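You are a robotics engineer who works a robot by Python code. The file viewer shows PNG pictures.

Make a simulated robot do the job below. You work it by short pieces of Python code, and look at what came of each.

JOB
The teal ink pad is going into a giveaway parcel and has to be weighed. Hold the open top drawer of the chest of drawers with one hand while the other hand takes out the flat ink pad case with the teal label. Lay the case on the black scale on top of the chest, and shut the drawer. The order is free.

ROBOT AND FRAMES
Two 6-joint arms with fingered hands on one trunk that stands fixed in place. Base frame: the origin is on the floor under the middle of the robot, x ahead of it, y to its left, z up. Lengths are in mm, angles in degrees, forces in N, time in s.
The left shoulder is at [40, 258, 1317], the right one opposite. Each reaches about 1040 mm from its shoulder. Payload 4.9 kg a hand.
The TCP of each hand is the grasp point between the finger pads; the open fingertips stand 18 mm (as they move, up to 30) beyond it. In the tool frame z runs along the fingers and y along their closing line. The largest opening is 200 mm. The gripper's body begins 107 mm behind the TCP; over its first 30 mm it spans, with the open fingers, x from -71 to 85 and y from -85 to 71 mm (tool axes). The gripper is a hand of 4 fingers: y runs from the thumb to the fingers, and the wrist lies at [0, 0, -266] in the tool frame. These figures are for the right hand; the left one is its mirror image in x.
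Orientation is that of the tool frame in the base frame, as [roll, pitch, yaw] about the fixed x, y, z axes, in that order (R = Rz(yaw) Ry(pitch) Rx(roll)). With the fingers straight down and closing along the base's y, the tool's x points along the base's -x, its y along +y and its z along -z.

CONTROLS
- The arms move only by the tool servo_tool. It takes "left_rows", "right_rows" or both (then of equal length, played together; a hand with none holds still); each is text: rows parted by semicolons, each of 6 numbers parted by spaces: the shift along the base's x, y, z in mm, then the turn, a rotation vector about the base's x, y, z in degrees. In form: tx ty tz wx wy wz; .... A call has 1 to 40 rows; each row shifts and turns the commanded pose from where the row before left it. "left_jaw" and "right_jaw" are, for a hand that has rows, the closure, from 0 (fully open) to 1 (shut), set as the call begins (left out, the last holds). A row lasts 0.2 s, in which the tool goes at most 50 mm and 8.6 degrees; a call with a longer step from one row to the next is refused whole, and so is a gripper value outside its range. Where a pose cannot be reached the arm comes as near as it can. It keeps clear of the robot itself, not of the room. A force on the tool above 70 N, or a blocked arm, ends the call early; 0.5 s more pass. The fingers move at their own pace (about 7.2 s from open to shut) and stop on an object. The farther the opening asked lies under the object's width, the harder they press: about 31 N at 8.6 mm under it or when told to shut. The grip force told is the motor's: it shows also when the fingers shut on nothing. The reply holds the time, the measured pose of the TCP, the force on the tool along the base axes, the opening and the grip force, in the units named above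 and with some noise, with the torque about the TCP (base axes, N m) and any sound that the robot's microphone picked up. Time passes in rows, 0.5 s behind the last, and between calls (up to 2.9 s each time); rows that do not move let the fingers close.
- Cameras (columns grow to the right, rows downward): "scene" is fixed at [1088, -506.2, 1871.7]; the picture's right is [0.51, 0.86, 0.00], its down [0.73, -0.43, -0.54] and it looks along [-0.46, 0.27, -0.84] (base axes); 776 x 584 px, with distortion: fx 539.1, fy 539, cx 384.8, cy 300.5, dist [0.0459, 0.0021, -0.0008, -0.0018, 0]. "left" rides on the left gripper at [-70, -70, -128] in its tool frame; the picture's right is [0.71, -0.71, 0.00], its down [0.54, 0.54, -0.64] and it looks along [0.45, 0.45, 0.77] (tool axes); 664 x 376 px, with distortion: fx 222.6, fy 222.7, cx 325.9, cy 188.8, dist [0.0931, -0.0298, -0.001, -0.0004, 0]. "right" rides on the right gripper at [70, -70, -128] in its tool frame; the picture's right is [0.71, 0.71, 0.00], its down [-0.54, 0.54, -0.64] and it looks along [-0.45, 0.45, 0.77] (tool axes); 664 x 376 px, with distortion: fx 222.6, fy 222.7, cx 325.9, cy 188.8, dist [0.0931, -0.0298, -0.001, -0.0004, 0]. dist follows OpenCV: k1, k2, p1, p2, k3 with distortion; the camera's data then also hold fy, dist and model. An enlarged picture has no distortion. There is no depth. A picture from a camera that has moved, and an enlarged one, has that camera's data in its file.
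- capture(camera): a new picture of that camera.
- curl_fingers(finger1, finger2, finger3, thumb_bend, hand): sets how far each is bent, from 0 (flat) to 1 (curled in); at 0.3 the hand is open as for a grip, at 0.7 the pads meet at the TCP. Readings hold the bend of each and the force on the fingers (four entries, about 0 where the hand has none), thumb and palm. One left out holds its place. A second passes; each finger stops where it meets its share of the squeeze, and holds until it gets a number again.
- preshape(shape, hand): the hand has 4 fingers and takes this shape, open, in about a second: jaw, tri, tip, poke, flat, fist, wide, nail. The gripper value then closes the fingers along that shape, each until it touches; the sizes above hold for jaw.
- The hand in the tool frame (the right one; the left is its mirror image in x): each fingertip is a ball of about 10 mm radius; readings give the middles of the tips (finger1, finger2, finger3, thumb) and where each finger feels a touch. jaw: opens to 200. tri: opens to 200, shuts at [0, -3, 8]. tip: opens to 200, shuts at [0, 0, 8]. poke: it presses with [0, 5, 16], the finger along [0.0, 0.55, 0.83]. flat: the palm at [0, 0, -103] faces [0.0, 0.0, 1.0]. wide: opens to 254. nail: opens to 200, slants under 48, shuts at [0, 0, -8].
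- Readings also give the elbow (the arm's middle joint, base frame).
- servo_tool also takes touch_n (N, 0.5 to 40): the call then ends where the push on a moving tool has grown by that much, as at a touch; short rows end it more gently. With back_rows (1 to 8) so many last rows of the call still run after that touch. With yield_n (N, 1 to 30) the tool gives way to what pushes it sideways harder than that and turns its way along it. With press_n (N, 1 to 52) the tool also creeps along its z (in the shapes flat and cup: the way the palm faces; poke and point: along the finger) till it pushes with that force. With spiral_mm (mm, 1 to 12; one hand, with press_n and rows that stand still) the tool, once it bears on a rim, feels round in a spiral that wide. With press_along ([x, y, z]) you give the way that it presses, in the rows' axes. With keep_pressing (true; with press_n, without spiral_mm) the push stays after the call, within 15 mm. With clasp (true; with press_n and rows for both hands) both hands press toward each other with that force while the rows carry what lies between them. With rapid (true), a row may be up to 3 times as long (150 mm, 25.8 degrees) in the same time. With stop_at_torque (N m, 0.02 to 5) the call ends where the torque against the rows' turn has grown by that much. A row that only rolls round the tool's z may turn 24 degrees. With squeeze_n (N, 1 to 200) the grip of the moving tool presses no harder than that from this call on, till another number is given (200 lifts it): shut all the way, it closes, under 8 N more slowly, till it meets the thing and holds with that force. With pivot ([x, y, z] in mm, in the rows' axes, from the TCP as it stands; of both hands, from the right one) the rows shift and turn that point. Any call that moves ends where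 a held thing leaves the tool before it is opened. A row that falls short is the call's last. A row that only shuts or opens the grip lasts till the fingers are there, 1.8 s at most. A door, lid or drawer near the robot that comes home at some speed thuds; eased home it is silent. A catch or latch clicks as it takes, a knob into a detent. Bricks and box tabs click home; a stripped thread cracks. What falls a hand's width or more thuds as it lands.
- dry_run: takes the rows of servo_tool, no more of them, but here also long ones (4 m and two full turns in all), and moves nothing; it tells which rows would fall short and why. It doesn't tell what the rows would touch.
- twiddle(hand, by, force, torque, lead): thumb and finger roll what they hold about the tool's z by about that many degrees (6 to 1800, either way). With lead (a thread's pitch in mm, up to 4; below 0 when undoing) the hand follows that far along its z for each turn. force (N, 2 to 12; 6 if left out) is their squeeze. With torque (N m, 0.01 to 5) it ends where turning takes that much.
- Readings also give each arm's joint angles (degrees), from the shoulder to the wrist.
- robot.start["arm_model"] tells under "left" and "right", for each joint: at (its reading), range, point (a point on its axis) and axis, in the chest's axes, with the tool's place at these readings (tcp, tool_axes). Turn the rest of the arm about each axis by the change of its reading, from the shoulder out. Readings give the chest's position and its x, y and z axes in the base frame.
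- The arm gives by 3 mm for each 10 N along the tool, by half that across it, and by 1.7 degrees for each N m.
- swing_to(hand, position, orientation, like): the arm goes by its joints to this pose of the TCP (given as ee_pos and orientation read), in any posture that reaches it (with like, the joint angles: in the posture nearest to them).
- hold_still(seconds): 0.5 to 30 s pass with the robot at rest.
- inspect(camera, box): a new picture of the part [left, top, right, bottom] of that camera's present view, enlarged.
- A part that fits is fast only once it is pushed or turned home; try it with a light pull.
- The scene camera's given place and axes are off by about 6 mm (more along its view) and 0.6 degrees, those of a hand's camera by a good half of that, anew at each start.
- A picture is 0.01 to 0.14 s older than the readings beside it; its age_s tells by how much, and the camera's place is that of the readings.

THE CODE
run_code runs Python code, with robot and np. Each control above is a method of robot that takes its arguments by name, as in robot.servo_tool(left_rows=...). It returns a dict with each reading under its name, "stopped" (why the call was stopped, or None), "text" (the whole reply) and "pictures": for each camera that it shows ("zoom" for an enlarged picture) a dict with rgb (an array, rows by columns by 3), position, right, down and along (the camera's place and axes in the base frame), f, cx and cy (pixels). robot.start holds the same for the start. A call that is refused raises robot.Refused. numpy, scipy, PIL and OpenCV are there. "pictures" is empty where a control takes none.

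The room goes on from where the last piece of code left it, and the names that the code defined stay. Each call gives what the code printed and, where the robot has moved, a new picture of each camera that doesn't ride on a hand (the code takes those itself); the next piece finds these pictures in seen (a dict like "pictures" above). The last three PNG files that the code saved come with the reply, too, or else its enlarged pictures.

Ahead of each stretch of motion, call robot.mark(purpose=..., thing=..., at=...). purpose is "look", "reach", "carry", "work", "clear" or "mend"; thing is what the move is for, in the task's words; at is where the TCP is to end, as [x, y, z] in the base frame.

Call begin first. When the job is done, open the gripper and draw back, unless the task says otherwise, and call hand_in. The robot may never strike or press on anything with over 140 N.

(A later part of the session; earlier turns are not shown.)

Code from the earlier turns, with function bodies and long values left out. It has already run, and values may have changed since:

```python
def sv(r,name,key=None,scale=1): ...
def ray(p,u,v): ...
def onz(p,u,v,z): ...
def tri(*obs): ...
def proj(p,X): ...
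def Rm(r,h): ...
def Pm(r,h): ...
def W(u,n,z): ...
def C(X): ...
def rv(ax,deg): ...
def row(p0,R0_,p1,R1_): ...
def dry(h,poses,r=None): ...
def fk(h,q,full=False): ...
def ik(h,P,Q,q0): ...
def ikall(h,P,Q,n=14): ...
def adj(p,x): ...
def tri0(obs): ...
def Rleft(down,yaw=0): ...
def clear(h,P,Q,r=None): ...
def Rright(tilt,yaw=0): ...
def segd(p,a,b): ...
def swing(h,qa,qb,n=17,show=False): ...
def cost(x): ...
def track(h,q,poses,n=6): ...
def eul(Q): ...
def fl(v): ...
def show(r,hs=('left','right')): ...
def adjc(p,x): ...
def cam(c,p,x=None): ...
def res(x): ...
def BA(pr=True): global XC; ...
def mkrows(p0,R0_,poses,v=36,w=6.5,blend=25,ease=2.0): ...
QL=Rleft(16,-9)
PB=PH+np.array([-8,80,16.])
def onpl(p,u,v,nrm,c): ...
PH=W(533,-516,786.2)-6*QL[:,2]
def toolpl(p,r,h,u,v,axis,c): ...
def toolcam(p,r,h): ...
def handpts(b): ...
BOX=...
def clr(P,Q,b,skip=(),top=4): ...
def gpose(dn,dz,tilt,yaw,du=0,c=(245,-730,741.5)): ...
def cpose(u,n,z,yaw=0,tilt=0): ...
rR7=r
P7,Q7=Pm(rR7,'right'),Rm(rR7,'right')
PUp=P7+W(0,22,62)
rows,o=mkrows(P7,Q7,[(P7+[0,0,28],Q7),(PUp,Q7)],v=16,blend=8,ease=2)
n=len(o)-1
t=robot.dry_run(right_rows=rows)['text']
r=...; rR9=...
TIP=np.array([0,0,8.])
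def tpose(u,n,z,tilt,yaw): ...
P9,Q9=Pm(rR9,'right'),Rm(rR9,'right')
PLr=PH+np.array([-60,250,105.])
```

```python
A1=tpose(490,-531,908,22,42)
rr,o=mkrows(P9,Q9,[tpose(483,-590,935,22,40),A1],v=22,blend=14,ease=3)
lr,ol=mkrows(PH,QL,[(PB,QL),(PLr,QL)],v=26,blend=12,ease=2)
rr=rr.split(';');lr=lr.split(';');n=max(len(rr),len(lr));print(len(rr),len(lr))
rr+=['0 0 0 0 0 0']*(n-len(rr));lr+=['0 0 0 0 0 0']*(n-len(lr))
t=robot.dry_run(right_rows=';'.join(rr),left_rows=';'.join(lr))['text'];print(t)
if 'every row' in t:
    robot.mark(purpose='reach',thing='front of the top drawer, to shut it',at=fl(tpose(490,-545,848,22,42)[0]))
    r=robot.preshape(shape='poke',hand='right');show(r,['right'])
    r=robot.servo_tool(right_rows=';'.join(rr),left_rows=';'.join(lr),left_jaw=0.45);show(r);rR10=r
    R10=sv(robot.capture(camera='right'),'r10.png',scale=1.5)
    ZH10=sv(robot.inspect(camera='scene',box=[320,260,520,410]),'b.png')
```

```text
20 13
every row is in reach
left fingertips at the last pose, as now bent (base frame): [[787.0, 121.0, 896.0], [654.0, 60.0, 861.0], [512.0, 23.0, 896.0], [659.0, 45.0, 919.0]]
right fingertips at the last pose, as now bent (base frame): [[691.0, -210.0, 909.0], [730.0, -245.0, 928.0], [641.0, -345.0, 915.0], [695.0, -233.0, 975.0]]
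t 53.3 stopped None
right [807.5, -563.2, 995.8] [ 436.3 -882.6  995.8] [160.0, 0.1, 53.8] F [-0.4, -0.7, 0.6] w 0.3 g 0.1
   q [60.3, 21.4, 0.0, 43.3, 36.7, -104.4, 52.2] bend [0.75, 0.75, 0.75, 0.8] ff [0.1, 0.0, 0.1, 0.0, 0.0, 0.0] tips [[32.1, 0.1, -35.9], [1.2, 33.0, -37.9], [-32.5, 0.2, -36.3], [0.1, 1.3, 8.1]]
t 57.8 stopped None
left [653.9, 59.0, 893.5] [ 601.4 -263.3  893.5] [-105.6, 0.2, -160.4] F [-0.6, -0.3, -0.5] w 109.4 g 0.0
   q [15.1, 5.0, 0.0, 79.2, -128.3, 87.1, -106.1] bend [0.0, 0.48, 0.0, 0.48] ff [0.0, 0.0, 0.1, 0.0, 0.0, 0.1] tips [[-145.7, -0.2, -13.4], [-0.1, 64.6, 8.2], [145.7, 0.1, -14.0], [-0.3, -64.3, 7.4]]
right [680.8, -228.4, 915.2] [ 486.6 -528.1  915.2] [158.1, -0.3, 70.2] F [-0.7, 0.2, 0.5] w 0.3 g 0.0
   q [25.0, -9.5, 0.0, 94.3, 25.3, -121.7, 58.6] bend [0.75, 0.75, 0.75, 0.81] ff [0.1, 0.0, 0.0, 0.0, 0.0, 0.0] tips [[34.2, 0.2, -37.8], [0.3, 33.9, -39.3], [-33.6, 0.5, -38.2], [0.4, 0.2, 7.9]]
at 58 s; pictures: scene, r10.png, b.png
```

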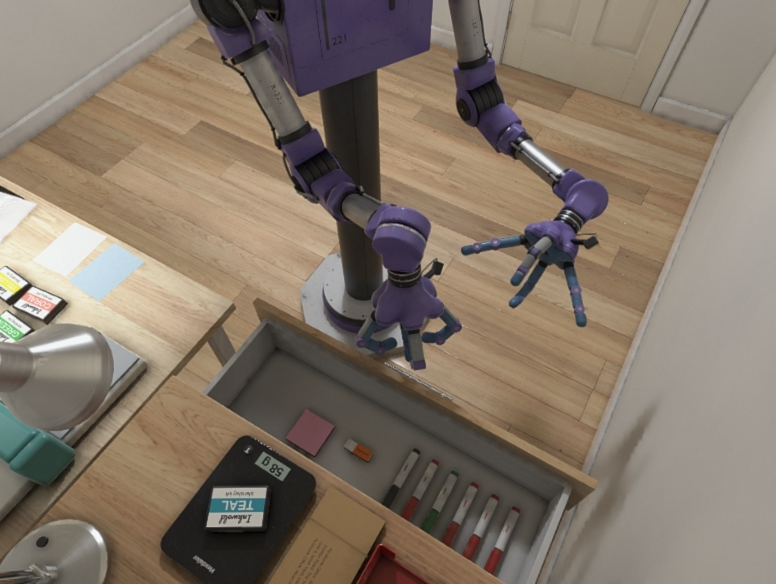

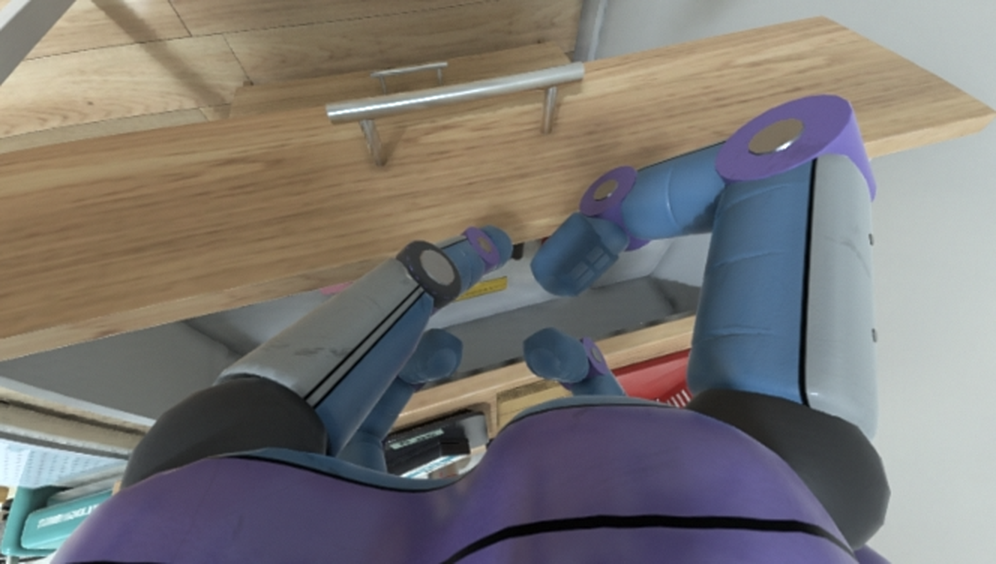

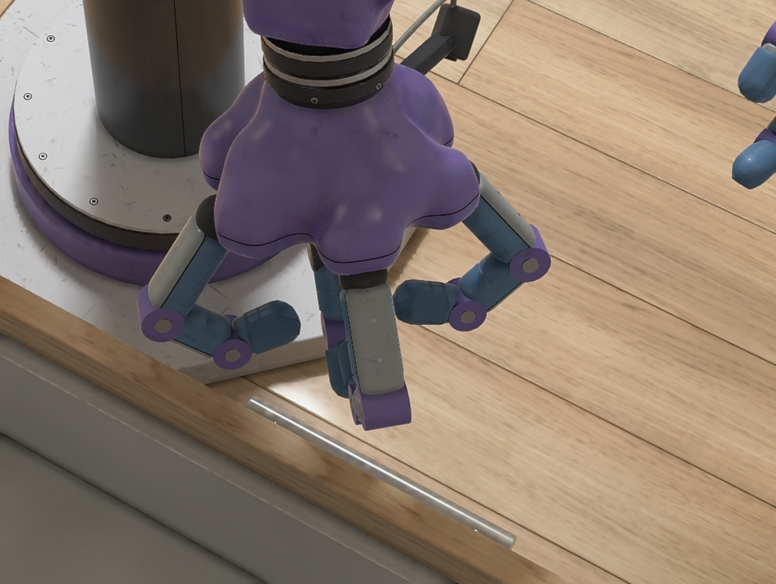

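```python
_hp=handpts
def handpts(b):
    if not isinstance(b,str): return _hp(b)
    out=[]
    for i,d in enumerate(((1,0),(0,1),(-1,0),(0,-1))):
        J=np.array([(55,-112),(93,-55),(62,-31),(34,-38)] if i<3 else [(55,-112),(37,-50),(16,-17),(0,8)],float);rad=[13,14.5,13,10]
        for k in range(3):
            for s_ in np.linspace(0,1,6):
                j=J[k]*(1-s_)+J[k+1]*s_;rr=rad[k] if s_==0 else rad[k+1] if s_==1 else 11 if k<2 else 10
                if i==3 and k==2 and s_>0: continue
                out.append((d[0]*j[0],d[1]*j[0],j[1],rr,i+1))
    h=_hp([.5]*4);return np.vstack([out,h[h[:,4]>4]])
P10,Q10=Pm(rR10,'right'),Rm(rR10,'right')
B1=tpose(490,-546,857,24,40);B2=tpose(490,-765,857,48,12)
r1,o1=mkrows(P10,Q10,[tpose(490,-534,868,23,41),B1],v=13,blend=6,ease=2)
r2,o2=mkrows(*B1,[B2],v=13,ease=4)
ok=True
for P,Q in o1+o2[1:]+[tpose(490,-788,857,48,12)]:
    tn=C(P+Q@TIP)[1];sh=min(0,tn+548.5)
    BOX['panel']=(117,892,-576.5+sh,-558.5+sh,700,872.5);BOX['handle']=(419,588,-558+sh,-512+sh,780,794)
    c_=clr(P,Q,'poke',skip=('case','pink','fwall','swall'),top=2);ok&=c_[0][0]>4;print(C(P+Q@TIP),c_)
rows=r1+';'+r2
t=robot.dry_run(right_rows=rows+';'+row(*B2,*tpose(490,-800,857,48,12)))['text'];print(len(rows.split(';')),t)
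if ok and 'every row' in t:
    robot.mark(purpose='work',thing='push the top drawer shut',at=fl(tpose(490,-788,857,48,12)[0]))
    r=robot.servo_tool(right_rows=rows);show(r,['right']);print(r.get('right_touch'),[l for l in r['text'].split('\n') if 'sound' in l]);rR11=r
    print('tip',C(Pm(r,'right')+Rm(r,'right')@TIP))
    R11=sv(robot.capture(camera='right'),'r11.png',scale=1.5)
```

```text
[ 488.6 -530.3  907.8] [(57.0, 'panel', 4), (118.0, 'handle', 4)]
[ 488.7 -530.7  904.1] [(54.0, 'panel', 4), (114.2, 'handle', 4)]
[ 489.  -531.4  896.6] [(47.0, 'panel', 3), (106.7, 'handle', 4)]
[ 489.4 -532.4  885.4] [(35.8, 'panel', 3), (95.4, 'handle', 4)]
[ 489.8 -533.7  874.4] [(24.8, 'panel', 3), (84.2, 'handle', 4)]
[ 490.  -538.1  864.8] [(15.2, 'panel', 3), (74.5, 'handle', 4)]
[ 490.  -543.3  859.6] [(9.7, 'panel', 3), (69.0, 'handle', 4)]
[ 490. -546.  857.] [(7.1, 'panel', 3), (66.3, 'handle', 4)]
[ 490.  -548.6  857. ] [(7.1, 'panel', 3), (66.2, 'handle', 4)]
[ 490.  -553.7  857. ] [(7.1, 'panel', 3), (65.9, 'handle', 4)]
[ 490.1 -561.5  857. ] [(7.0, 'panel', 3), (65.6, 'handle', 4)]
[ 490.1 -571.8  856.9] [(6.9, 'panel', 3), (65.0, 'handle', 4)]
[ 490.1 -584.7  856.9] [(6.7, 'panel', 3), (64.4, 'handle', 4)]
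[ 490.2 -597.6  856.9] [(6.4, 'panel', 3), (63.7, 'handle', 4)]
[ 490.2 -610.5  856.9] [(6.1, 'panel', 3), (63.1, 'handle', 4)]
[ 490.2 -623.4  856.9] [(5.7, 'panel', 3), (62.4, 'handle', 4)]
[ 490.2 -636.3  856.9] [(5.3, 'panel', 3), (61.7, 'handle', 4)]
[ 490.2 -649.2  856.9] [(5.0, 'panel', 3), (61.0, 'handle', 4)]
[ 490.2 -662.1  856.9] [(4.9, 'panel', 3), (60.3, 'handle', 4)]
[ 490.2 -675.   856.9] [(5.3, 'panel', 3), (59.6, 'handle', 4)]
[ 490.2 -687.8  856.9] [(5.9, 'panel', 3), (59.0, 'handle', 4)]
[ 490.2 -700.7  856.9] [(6.8, 'panel', 3), (58.3, 'handle', 4)]
[ 490.2 -713.6  856.9] [(8.0, 'panel', 3), (57.6, 'handle', 4)]
[ 490.1 -726.4  856.9] [(9.4, 'panel', 3), (51.8, 'top', 2)]
[ 490.1 -739.3  856.9] [(11.0, 'panel', 3), (42.9, 'top', 2)]
[ 490.1 -749.6  857. ] [(12.4, 'panel', 3), (36.6, 'top', 2)]
[ 490.  -757.3  857. ] [(13.5, 'panel', 3), (32.5, 'top', 2)]
[ 490.  -762.4  857. ] [(14.2, 'panel', 3), (30.1, 'env', 2)]
[ 490. -765.  857.] [(14.6, 'panel', 3), (28.1, 'env', 2)]
[ 490. -788.  857.] [(8.9, 'env', 2), (11.5, 'top', 3)]
28 every row is in reach
right fingertips at the last pose, as now bent (base frame): [[820.0, -417.0, 889.0], [808.0, -455.0, 915.0], [768.0, -461.0, 890.0], [816.0, -465.0, 858.0]]
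t 63.8 stopped None
right [793.9, -424.4, 861.6] [ 491.2 -754.4  861.6] [132.5, 0.2, 41.3] F [-2.6, 12.2, -3.8] w 0.3 g 0.0
   q [32.3, 1.8, 0.0, 65.5, -12.8, -78.8, 75.5] bend [0.75, 0.75, 0.75, 0.81] ff [0.0, 0.0, 0.0, 0.0, 12.6, 0.0] tips [[34.2, 0.2, -37.8], [0.3, 33.9, -39.3], [-33.6, 0.5, -38.2], [0.8, -0.9, 8.0]]
[None, None, None, [-4.6, -1.2, 19.6]] []
tip [ 492.5 -760.1  856.2]
at 64 s; pictures: scene, r11.png
```

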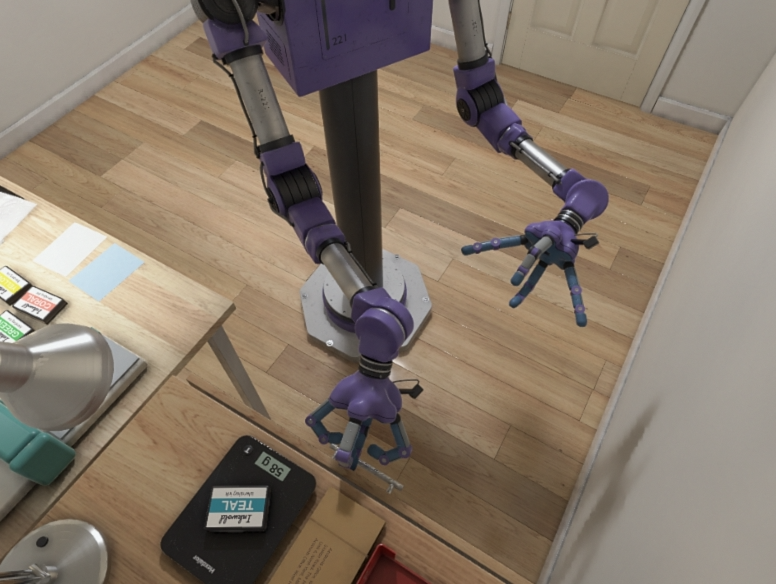

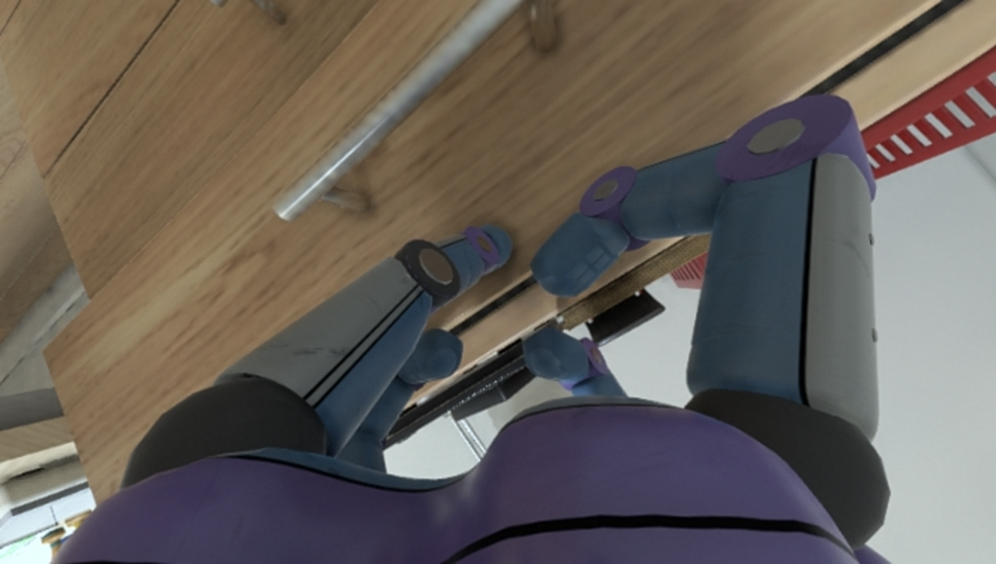

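```python
B3=tpose(490,-803,857,52,12)
rows,o=mkrows(*B2,[B3],v=2.5,ease=1)
r=robot.servo_tool(right_rows=rows,touch_n=9);show(r,['right']);print(r.get('right_touch'),[l for l in r['text'].split('\n') if 'sound' in l]);rR12=r
print('tip',C(Pm(r,'right')+Rm(r,'right')@TIP))
R12=sv(robot.capture(camera='right'),'r12.png',scale=1.5)
ZH12=sv(robot.inspect(camera='scene',box=[150,350,450,575]),'b.png')
```

```text
t 67.5 stopped None
right [812.0, -456.3, 860.7] [ 491.7 -791.   860.7] [128.8, 0.2, 41.3] F [-5.1, 11.4, -2.7] w 0.3 g 0.1
   q [34.4, 4.2, 0.0, 60.2, -17.0, -72.0, 75.7] bend [0.75, 0.75, 0.75, 0.81] ff [0.0, 0.1, 0.1, 0.0, 12.5, 0.0] tips [[34.2, 0.2, -37.8], [0.3, 33.9, -39.3], [-33.6, 0.5, -38.2], [-0.3, 0.4, 8.5]]
[None, None, None, [-6.6, -1.1, 18.7]] []
tip [ 493.1 -797.1  855.7]
at 68 s; pictures: scene, r12.png, b.png
```

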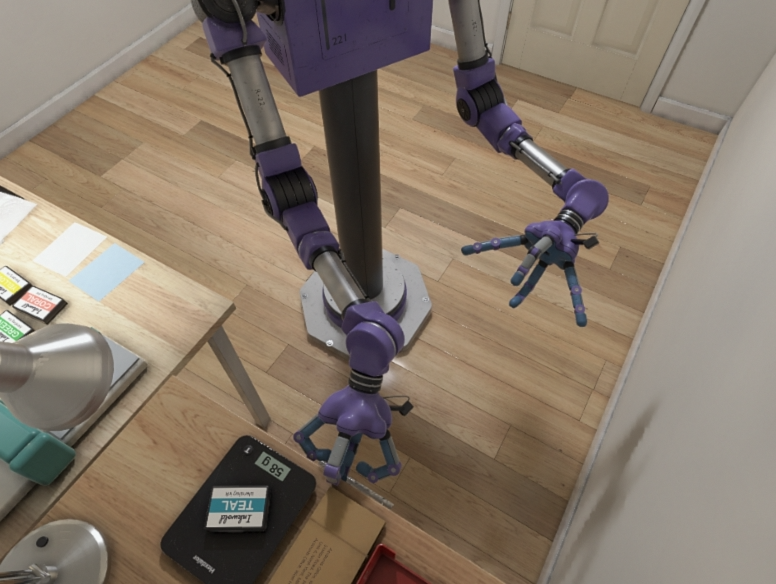

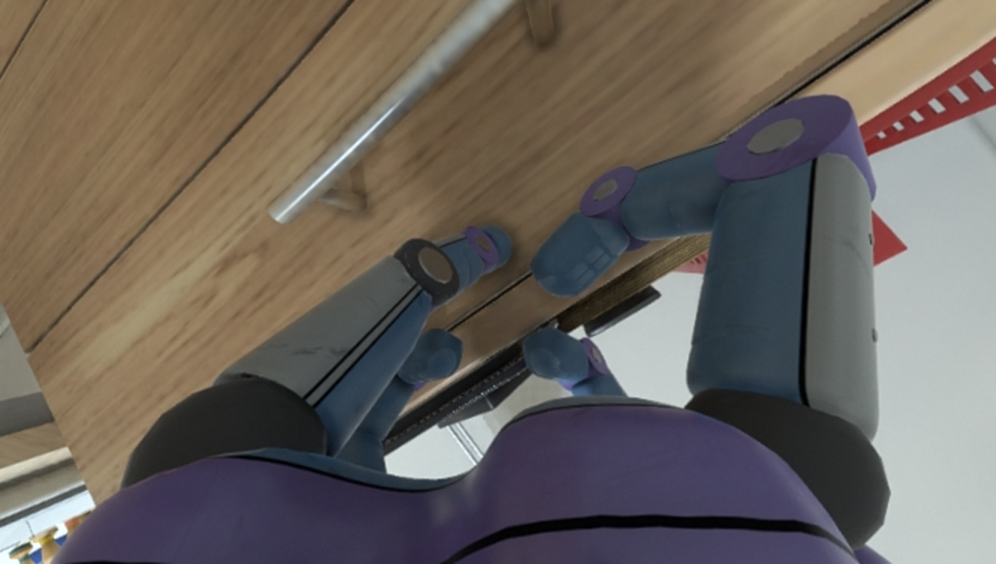

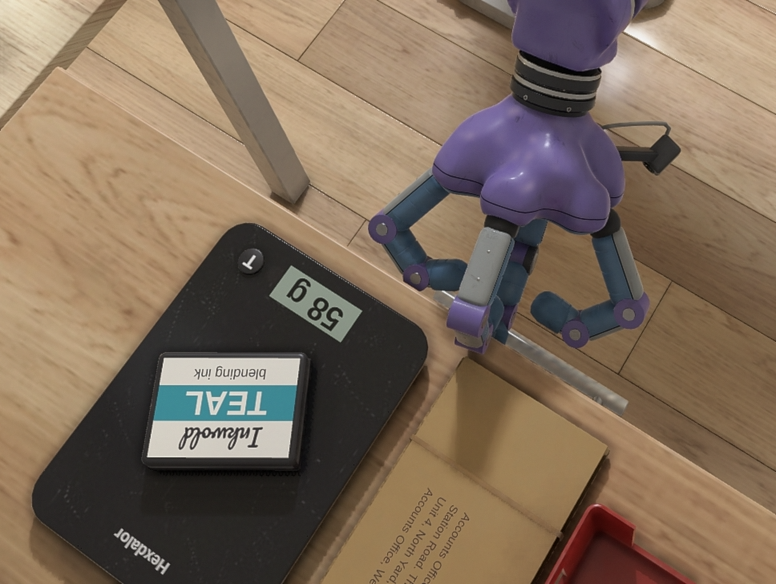

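```python
L13=sv(robot.capture(camera='left'),'a.png',scale=2)
Z13=sv(robot.inspect(camera='right',box=[0,150,130,300]),'b.png',scale=2)
print(clr(Pm(rR12,'right'),Rm(rR12,'right'),'poke',skip=('case','pink','fwall','swall','panel','handle'),top=4))
for t_ in(52,55,58):
  for y_ in(12,6): print(t_,y_,clr(*tpose(493,-803,855.7,t_-0.8,y_+0.5),'poke',skip=('case','pink','fwall','swall','panel','handle'),top=3))
p=proj(cam('l',L13),W(480,-800,840));print(p)
Z14=sv(robot.inspect(camera='left',box=[int(p[0]-90),max(0,int(p[1]-60)),int(p[0]+90),int(p[1]+70)]),'c.png',scale=2)
```

```text
[(3.1, 'top', 3), (5.2, 'env', 2), (12.9, 'scale', 2), (89.2, 'basket', 1)]
52 12 [(-2.7, 'top', 3), (2.9, 'env', 2), (11.7, 'scale', 2)]
52 6 [(2.9, 'env', 2), (4.2, 'top', 3), (10.9, 'scale', 2)]
55 12 [(-1.5, 'top', 3), (4.5, 'env', 2), (11.5, 'scale', 2)]
55 6 [(4.4, 'env', 2), (5.4, 'top', 3), (11.1, 'scale', 2)]
58 12 [(-0.4, 'top', 3), (6.5, 'env', 2), (11.8, 'scale', 2)]
58 6 [(6.5, 'env', 2), (6.6, 'top', 3), (11.7, 'scale', 2)]
[366.91640857  22.22140144]
at 68 s; pictures: a.png, b.png, c.png
```

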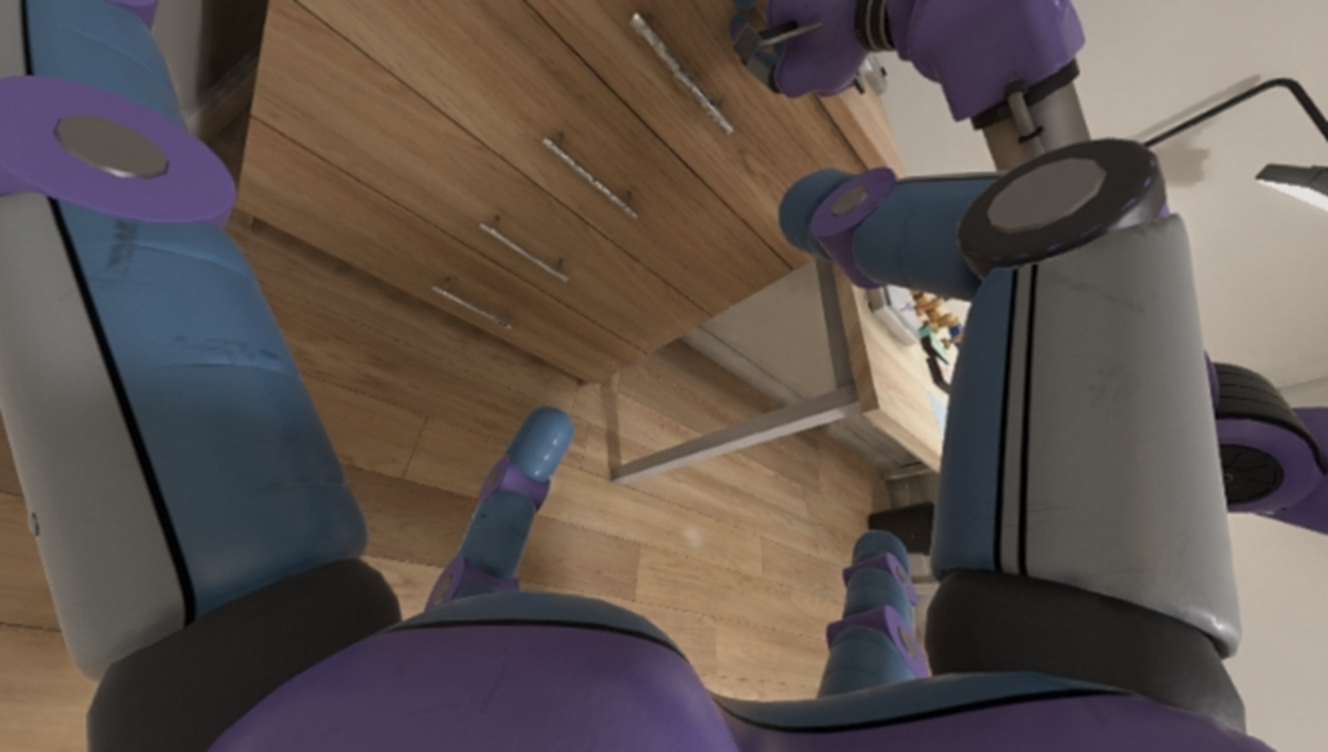

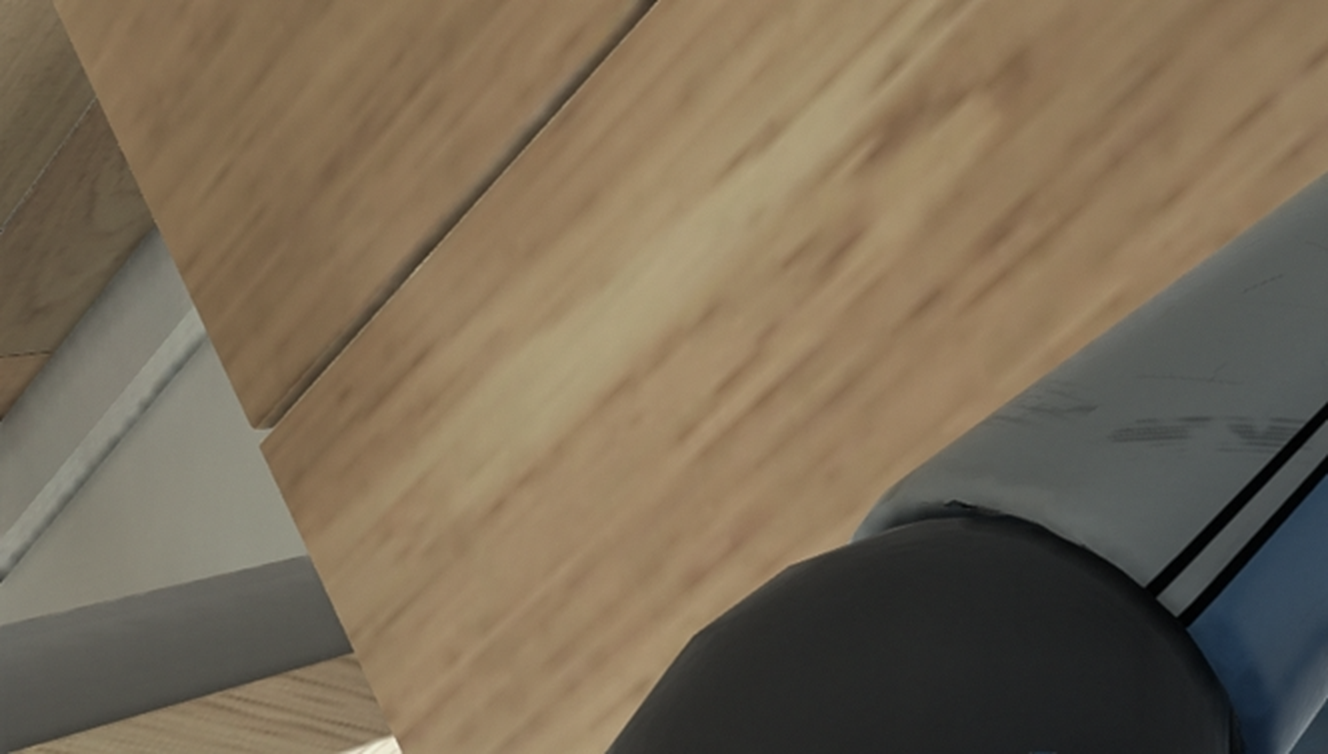

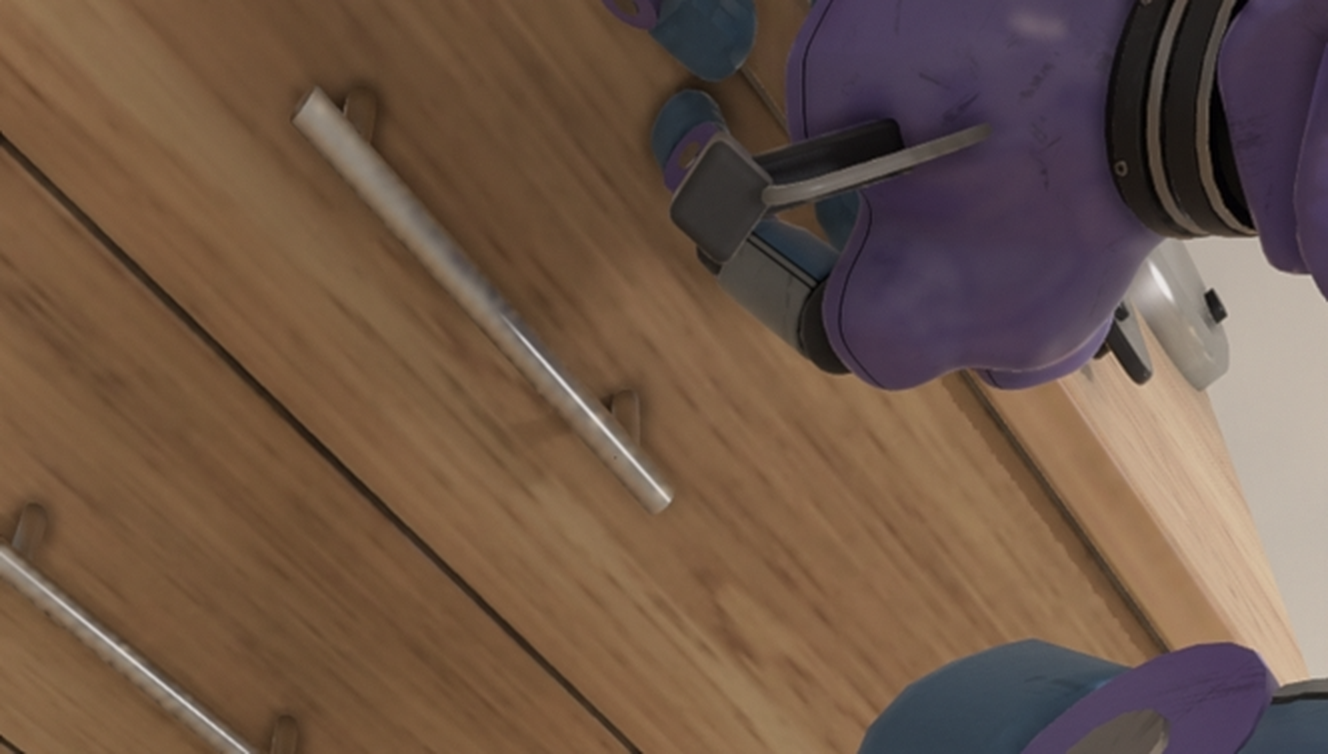

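```python
B4=tpose(490,-806.5,857,53,9)
rows,o=mkrows(*B3,[B4],v=1.2,ease=0)
r=robot.servo_tool(right_rows=rows,touch_n=7);show(r,['right']);print(r.get('right_touch'),[l for l in r['text'].split('\n') if 'sound' in l]);rR13=r
print('tip',C(Pm(r,'right')+Rm(r,'right')@TIP))
Z15=sv(robot.inspect(camera='left',box=[int(p[0]-90),max(0,int(p[1]-60)),int(p[0]+90),int(p[1]+70)]),'c.png',scale=2)
Z16=sv(robot.inspect(camera='right',box=[0,150,130,300]),'b.png',scale=2)
```

```text
t 68.7 stopped None
right [812.5, -456.0, 860.9] [ 492.3 -791.   860.9] [127.6, -0.1, 38.4] F [-6.1, 16.0, -3.5] w 0.3 g 0.2
   q [35.5, 3.3, 0.0, 57.9, -20.6, -72.6, 80.3] bend [0.75, 0.75, 0.75, 0.8] ff [0.0, 0.0, 0.0, 0.0, 17.6, 0.0] tips [[34.2, 0.2, -37.8], [0.3, 33.9, -39.3], [-33.6, 0.5, -38.2], [-0.3, 0.4, 8.5]]
[None, None, None, [-5.5, -1.1, 18.8]] []
tip [ 493.4 -797.3  856. ]
at 69 s; pictures: scene, c.png, b.png
```

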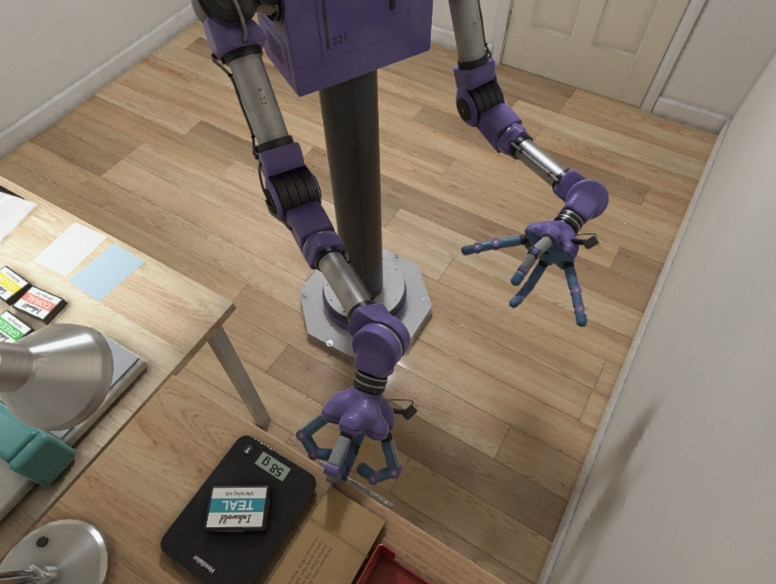

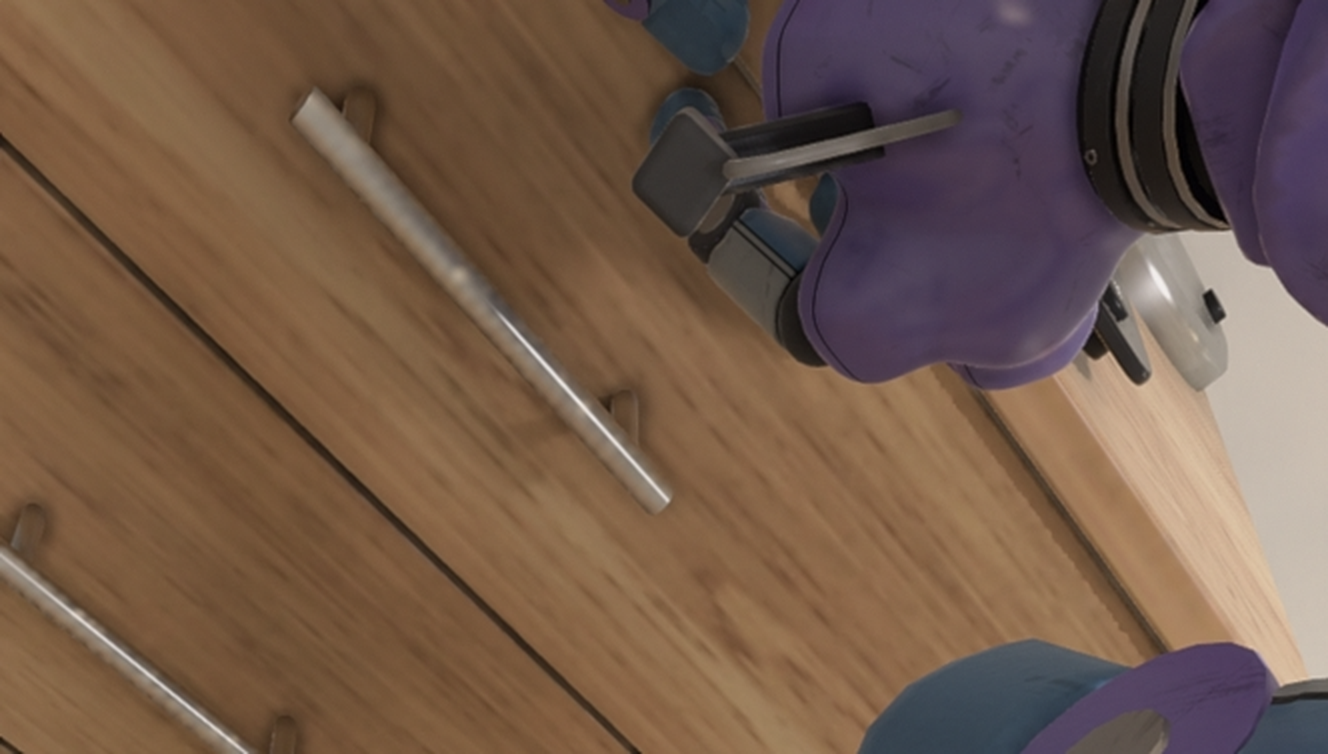

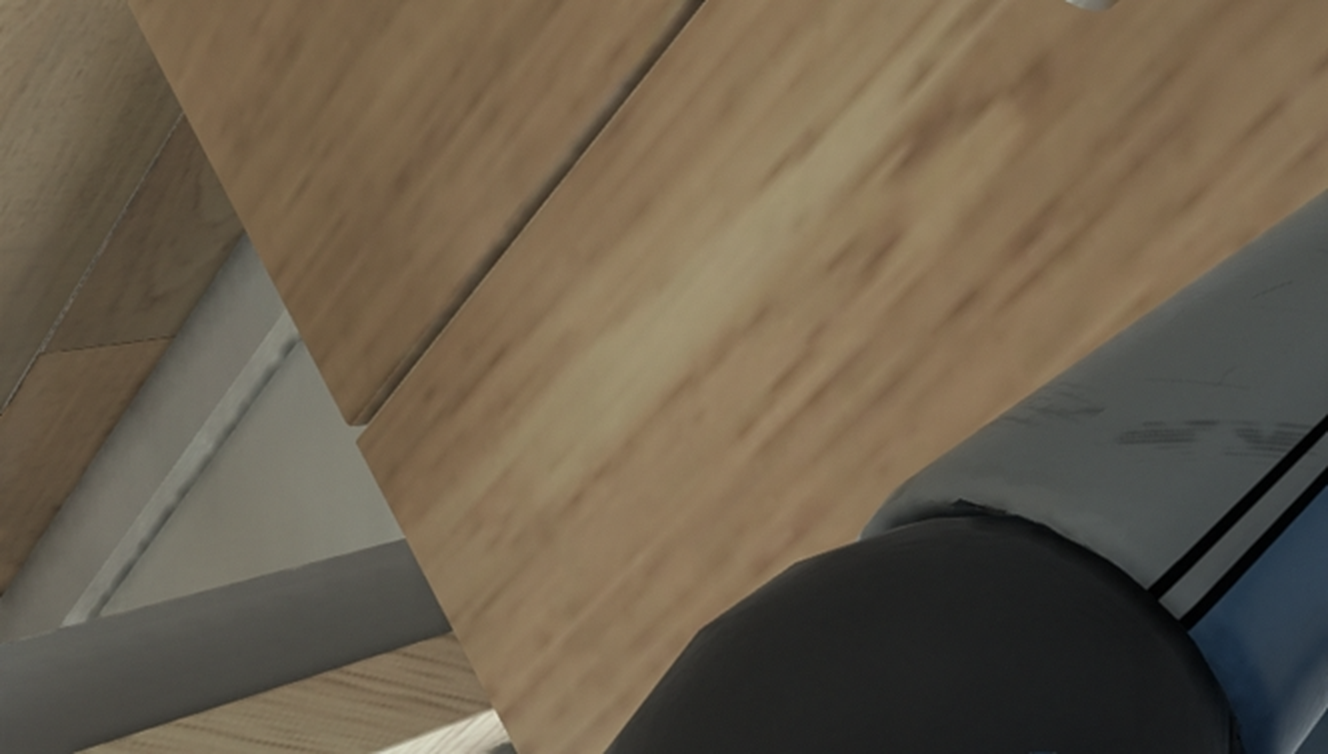

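```python
B5=tpose(455,-635,925,45,30)
rows,o=mkrows(*B4,[tpose(488,-775,861,53,10),B5],v=26,blend=10,ease=2)
t=robot.dry_run(right_rows=rows)['text'];print(t)
print(clr(*B5,[.3]*4,skip=('case','pink','fwall','swall'),top=3))
if 'every row' in t:
    robot.mark(purpose='clear',thing='the shut top drawer',at=fl(B5[0]))
    r=robot.servo_tool(right_rows=rows);show(r,['right'])
    r=robot.preshape(shape='jaw',hand='right');show(r)
    sv(robot.inspect(camera='scene',box=[130,400,375,584]),'a.png')
    sv(robot.capture(camera='right'),'b.png',scale=1.5)
    sv(robot.inspect(camera='left',box=[int(p[0]-90),max(0,int(p[1]-60)),int(p[0]+90),int(p[1]+70)]),'c.png',scale=2)
```

```text
every row is in reach
right fingertips at the last pose, as now bent (base frame): [[695.0, -292.0, 959.0], [698.0, -333.0, 984.0], [660.0, -350.0, 960.0], [706.0, -338.0, 927.0]]
[(102.0, 'top', 3), (110.1, 'panel', 3), (112.1, 'scale', 3)]
t 71.1 stopped None
right [701.8, -333.1, 930.6] [ 454.5 -630.   930.6] [134.9, 0.5, 59.1] F [0.0, 0.0, -0.4] w 0.3 g 0.2
   q [15.5, -4.0, 0.0, 101.7, 1.4, -92.3, 54.4] bend [0.75, 0.75, 0.75, 0.82] ff [0.0, 0.0, 0.0, 0.1, 0.0, 0.1] tips [[34.2, 0.2, -37.8], [0.3, 33.9, -39.3], [-33.6, 0.5, -38.2], [-0.3, 0.4, 8.5]]
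t 72.0 stopped None
left [654.3, 59.2, 893.1] [ 601.9 -263.3  893.1] [-105.6, 0.2, -160.4] F [0.3, -0.4, -0.1] w 109.4 g 0.1
   q [15.1, 5.0, 0.0, 79.2, -128.3, 87.1, -106.1] bend [0.0, 0.48, 0.0, 0.48] ff [0.0, 0.0, 0.0, 0.0, 0.0, 0.0] tips [[-145.7, -0.2, -13.4], [-0.1, 64.6, 8.2], [145.7, 0.1, -14.0], [-0.3, -64.3, 7.4]]
right [702.2, -333.2, 930.6] [ 454.8 -630.3  930.6] [134.9, 0.5, 59.0] F [0.3, -1.1, 0.4] w 188.4 g 0.1
   q [15.6, -4.0, 0.0, 101.6, 1.5, -92.4, 54.5] bend [0.32, 0.32, 0.32, 0.32] ff [0.0, 0.0, 0.0, 0.0, 0.0, 0.1] tips [[104.5, 0.2, 9.1], [-0.4, 104.7, 9.1], [-104.8, -0.1, 8.6], [-0.5, -108.5, 9.1]]
at 72 s; pictures: scene, a.png, b.png, c.png
```

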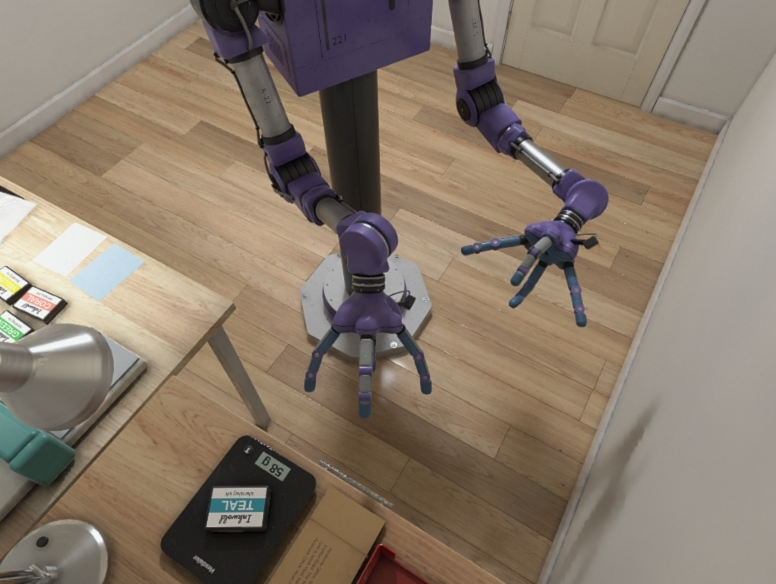

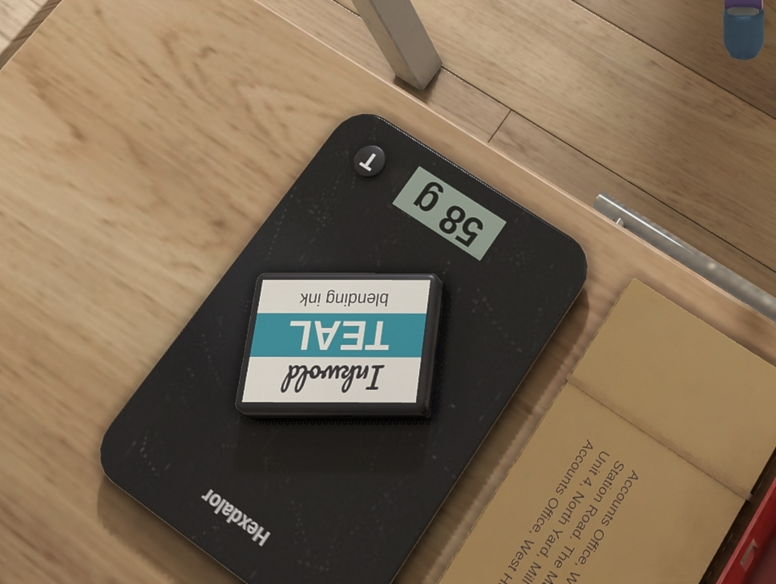

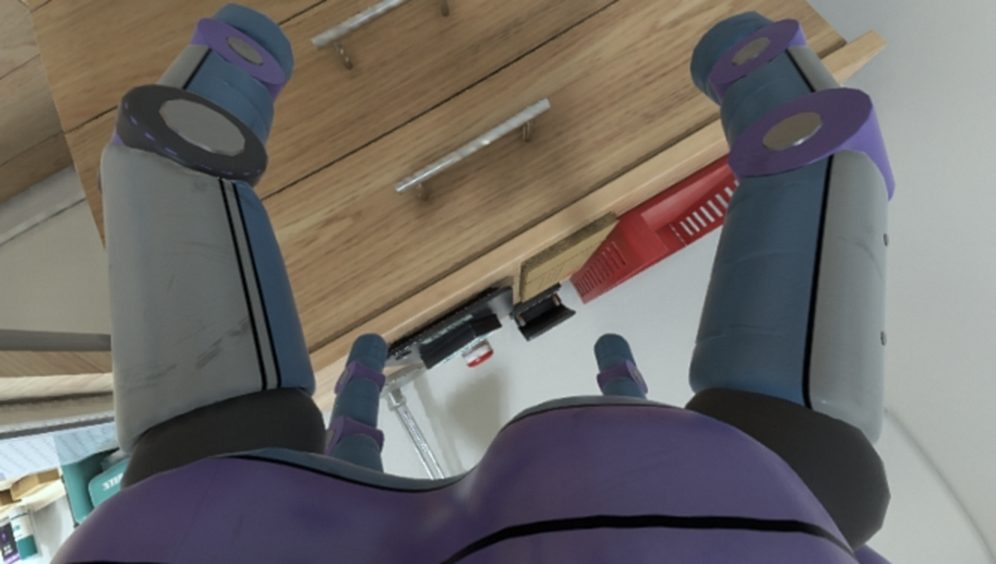

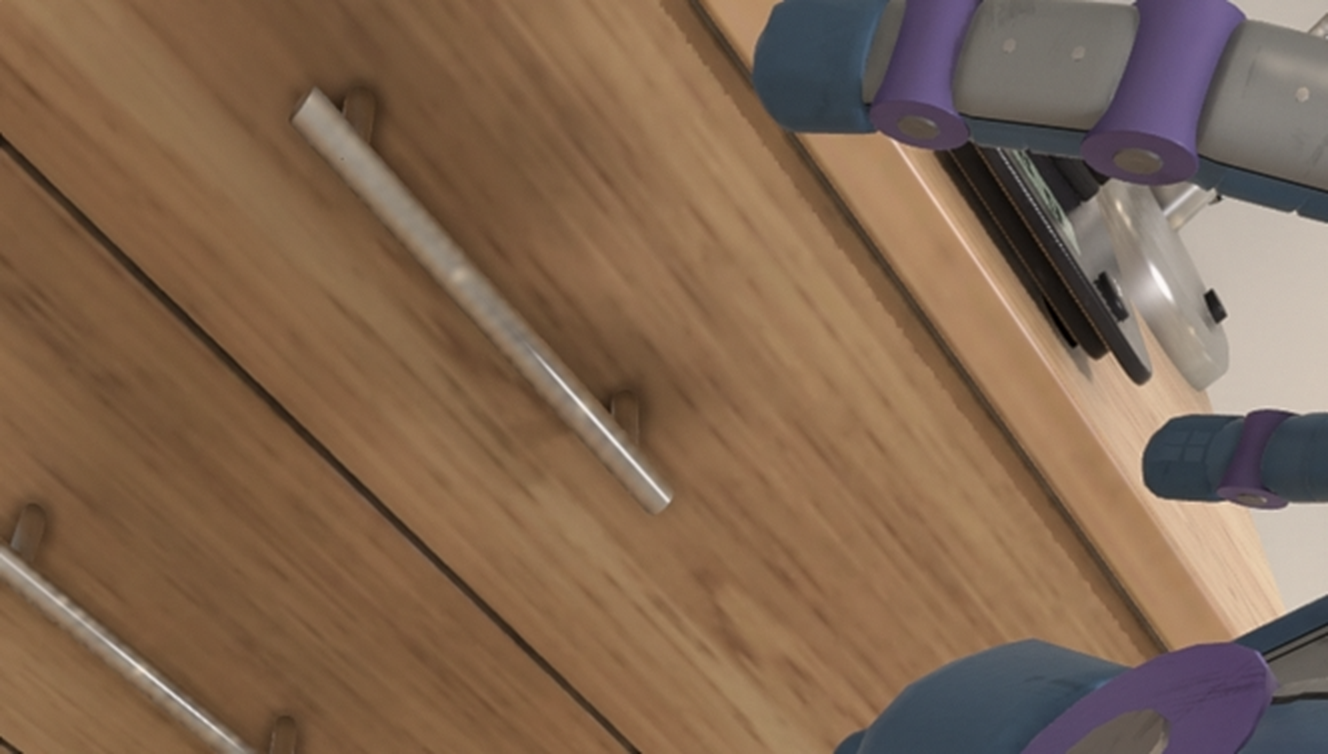

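Request:
hand_in()

```text
Handed in.
```

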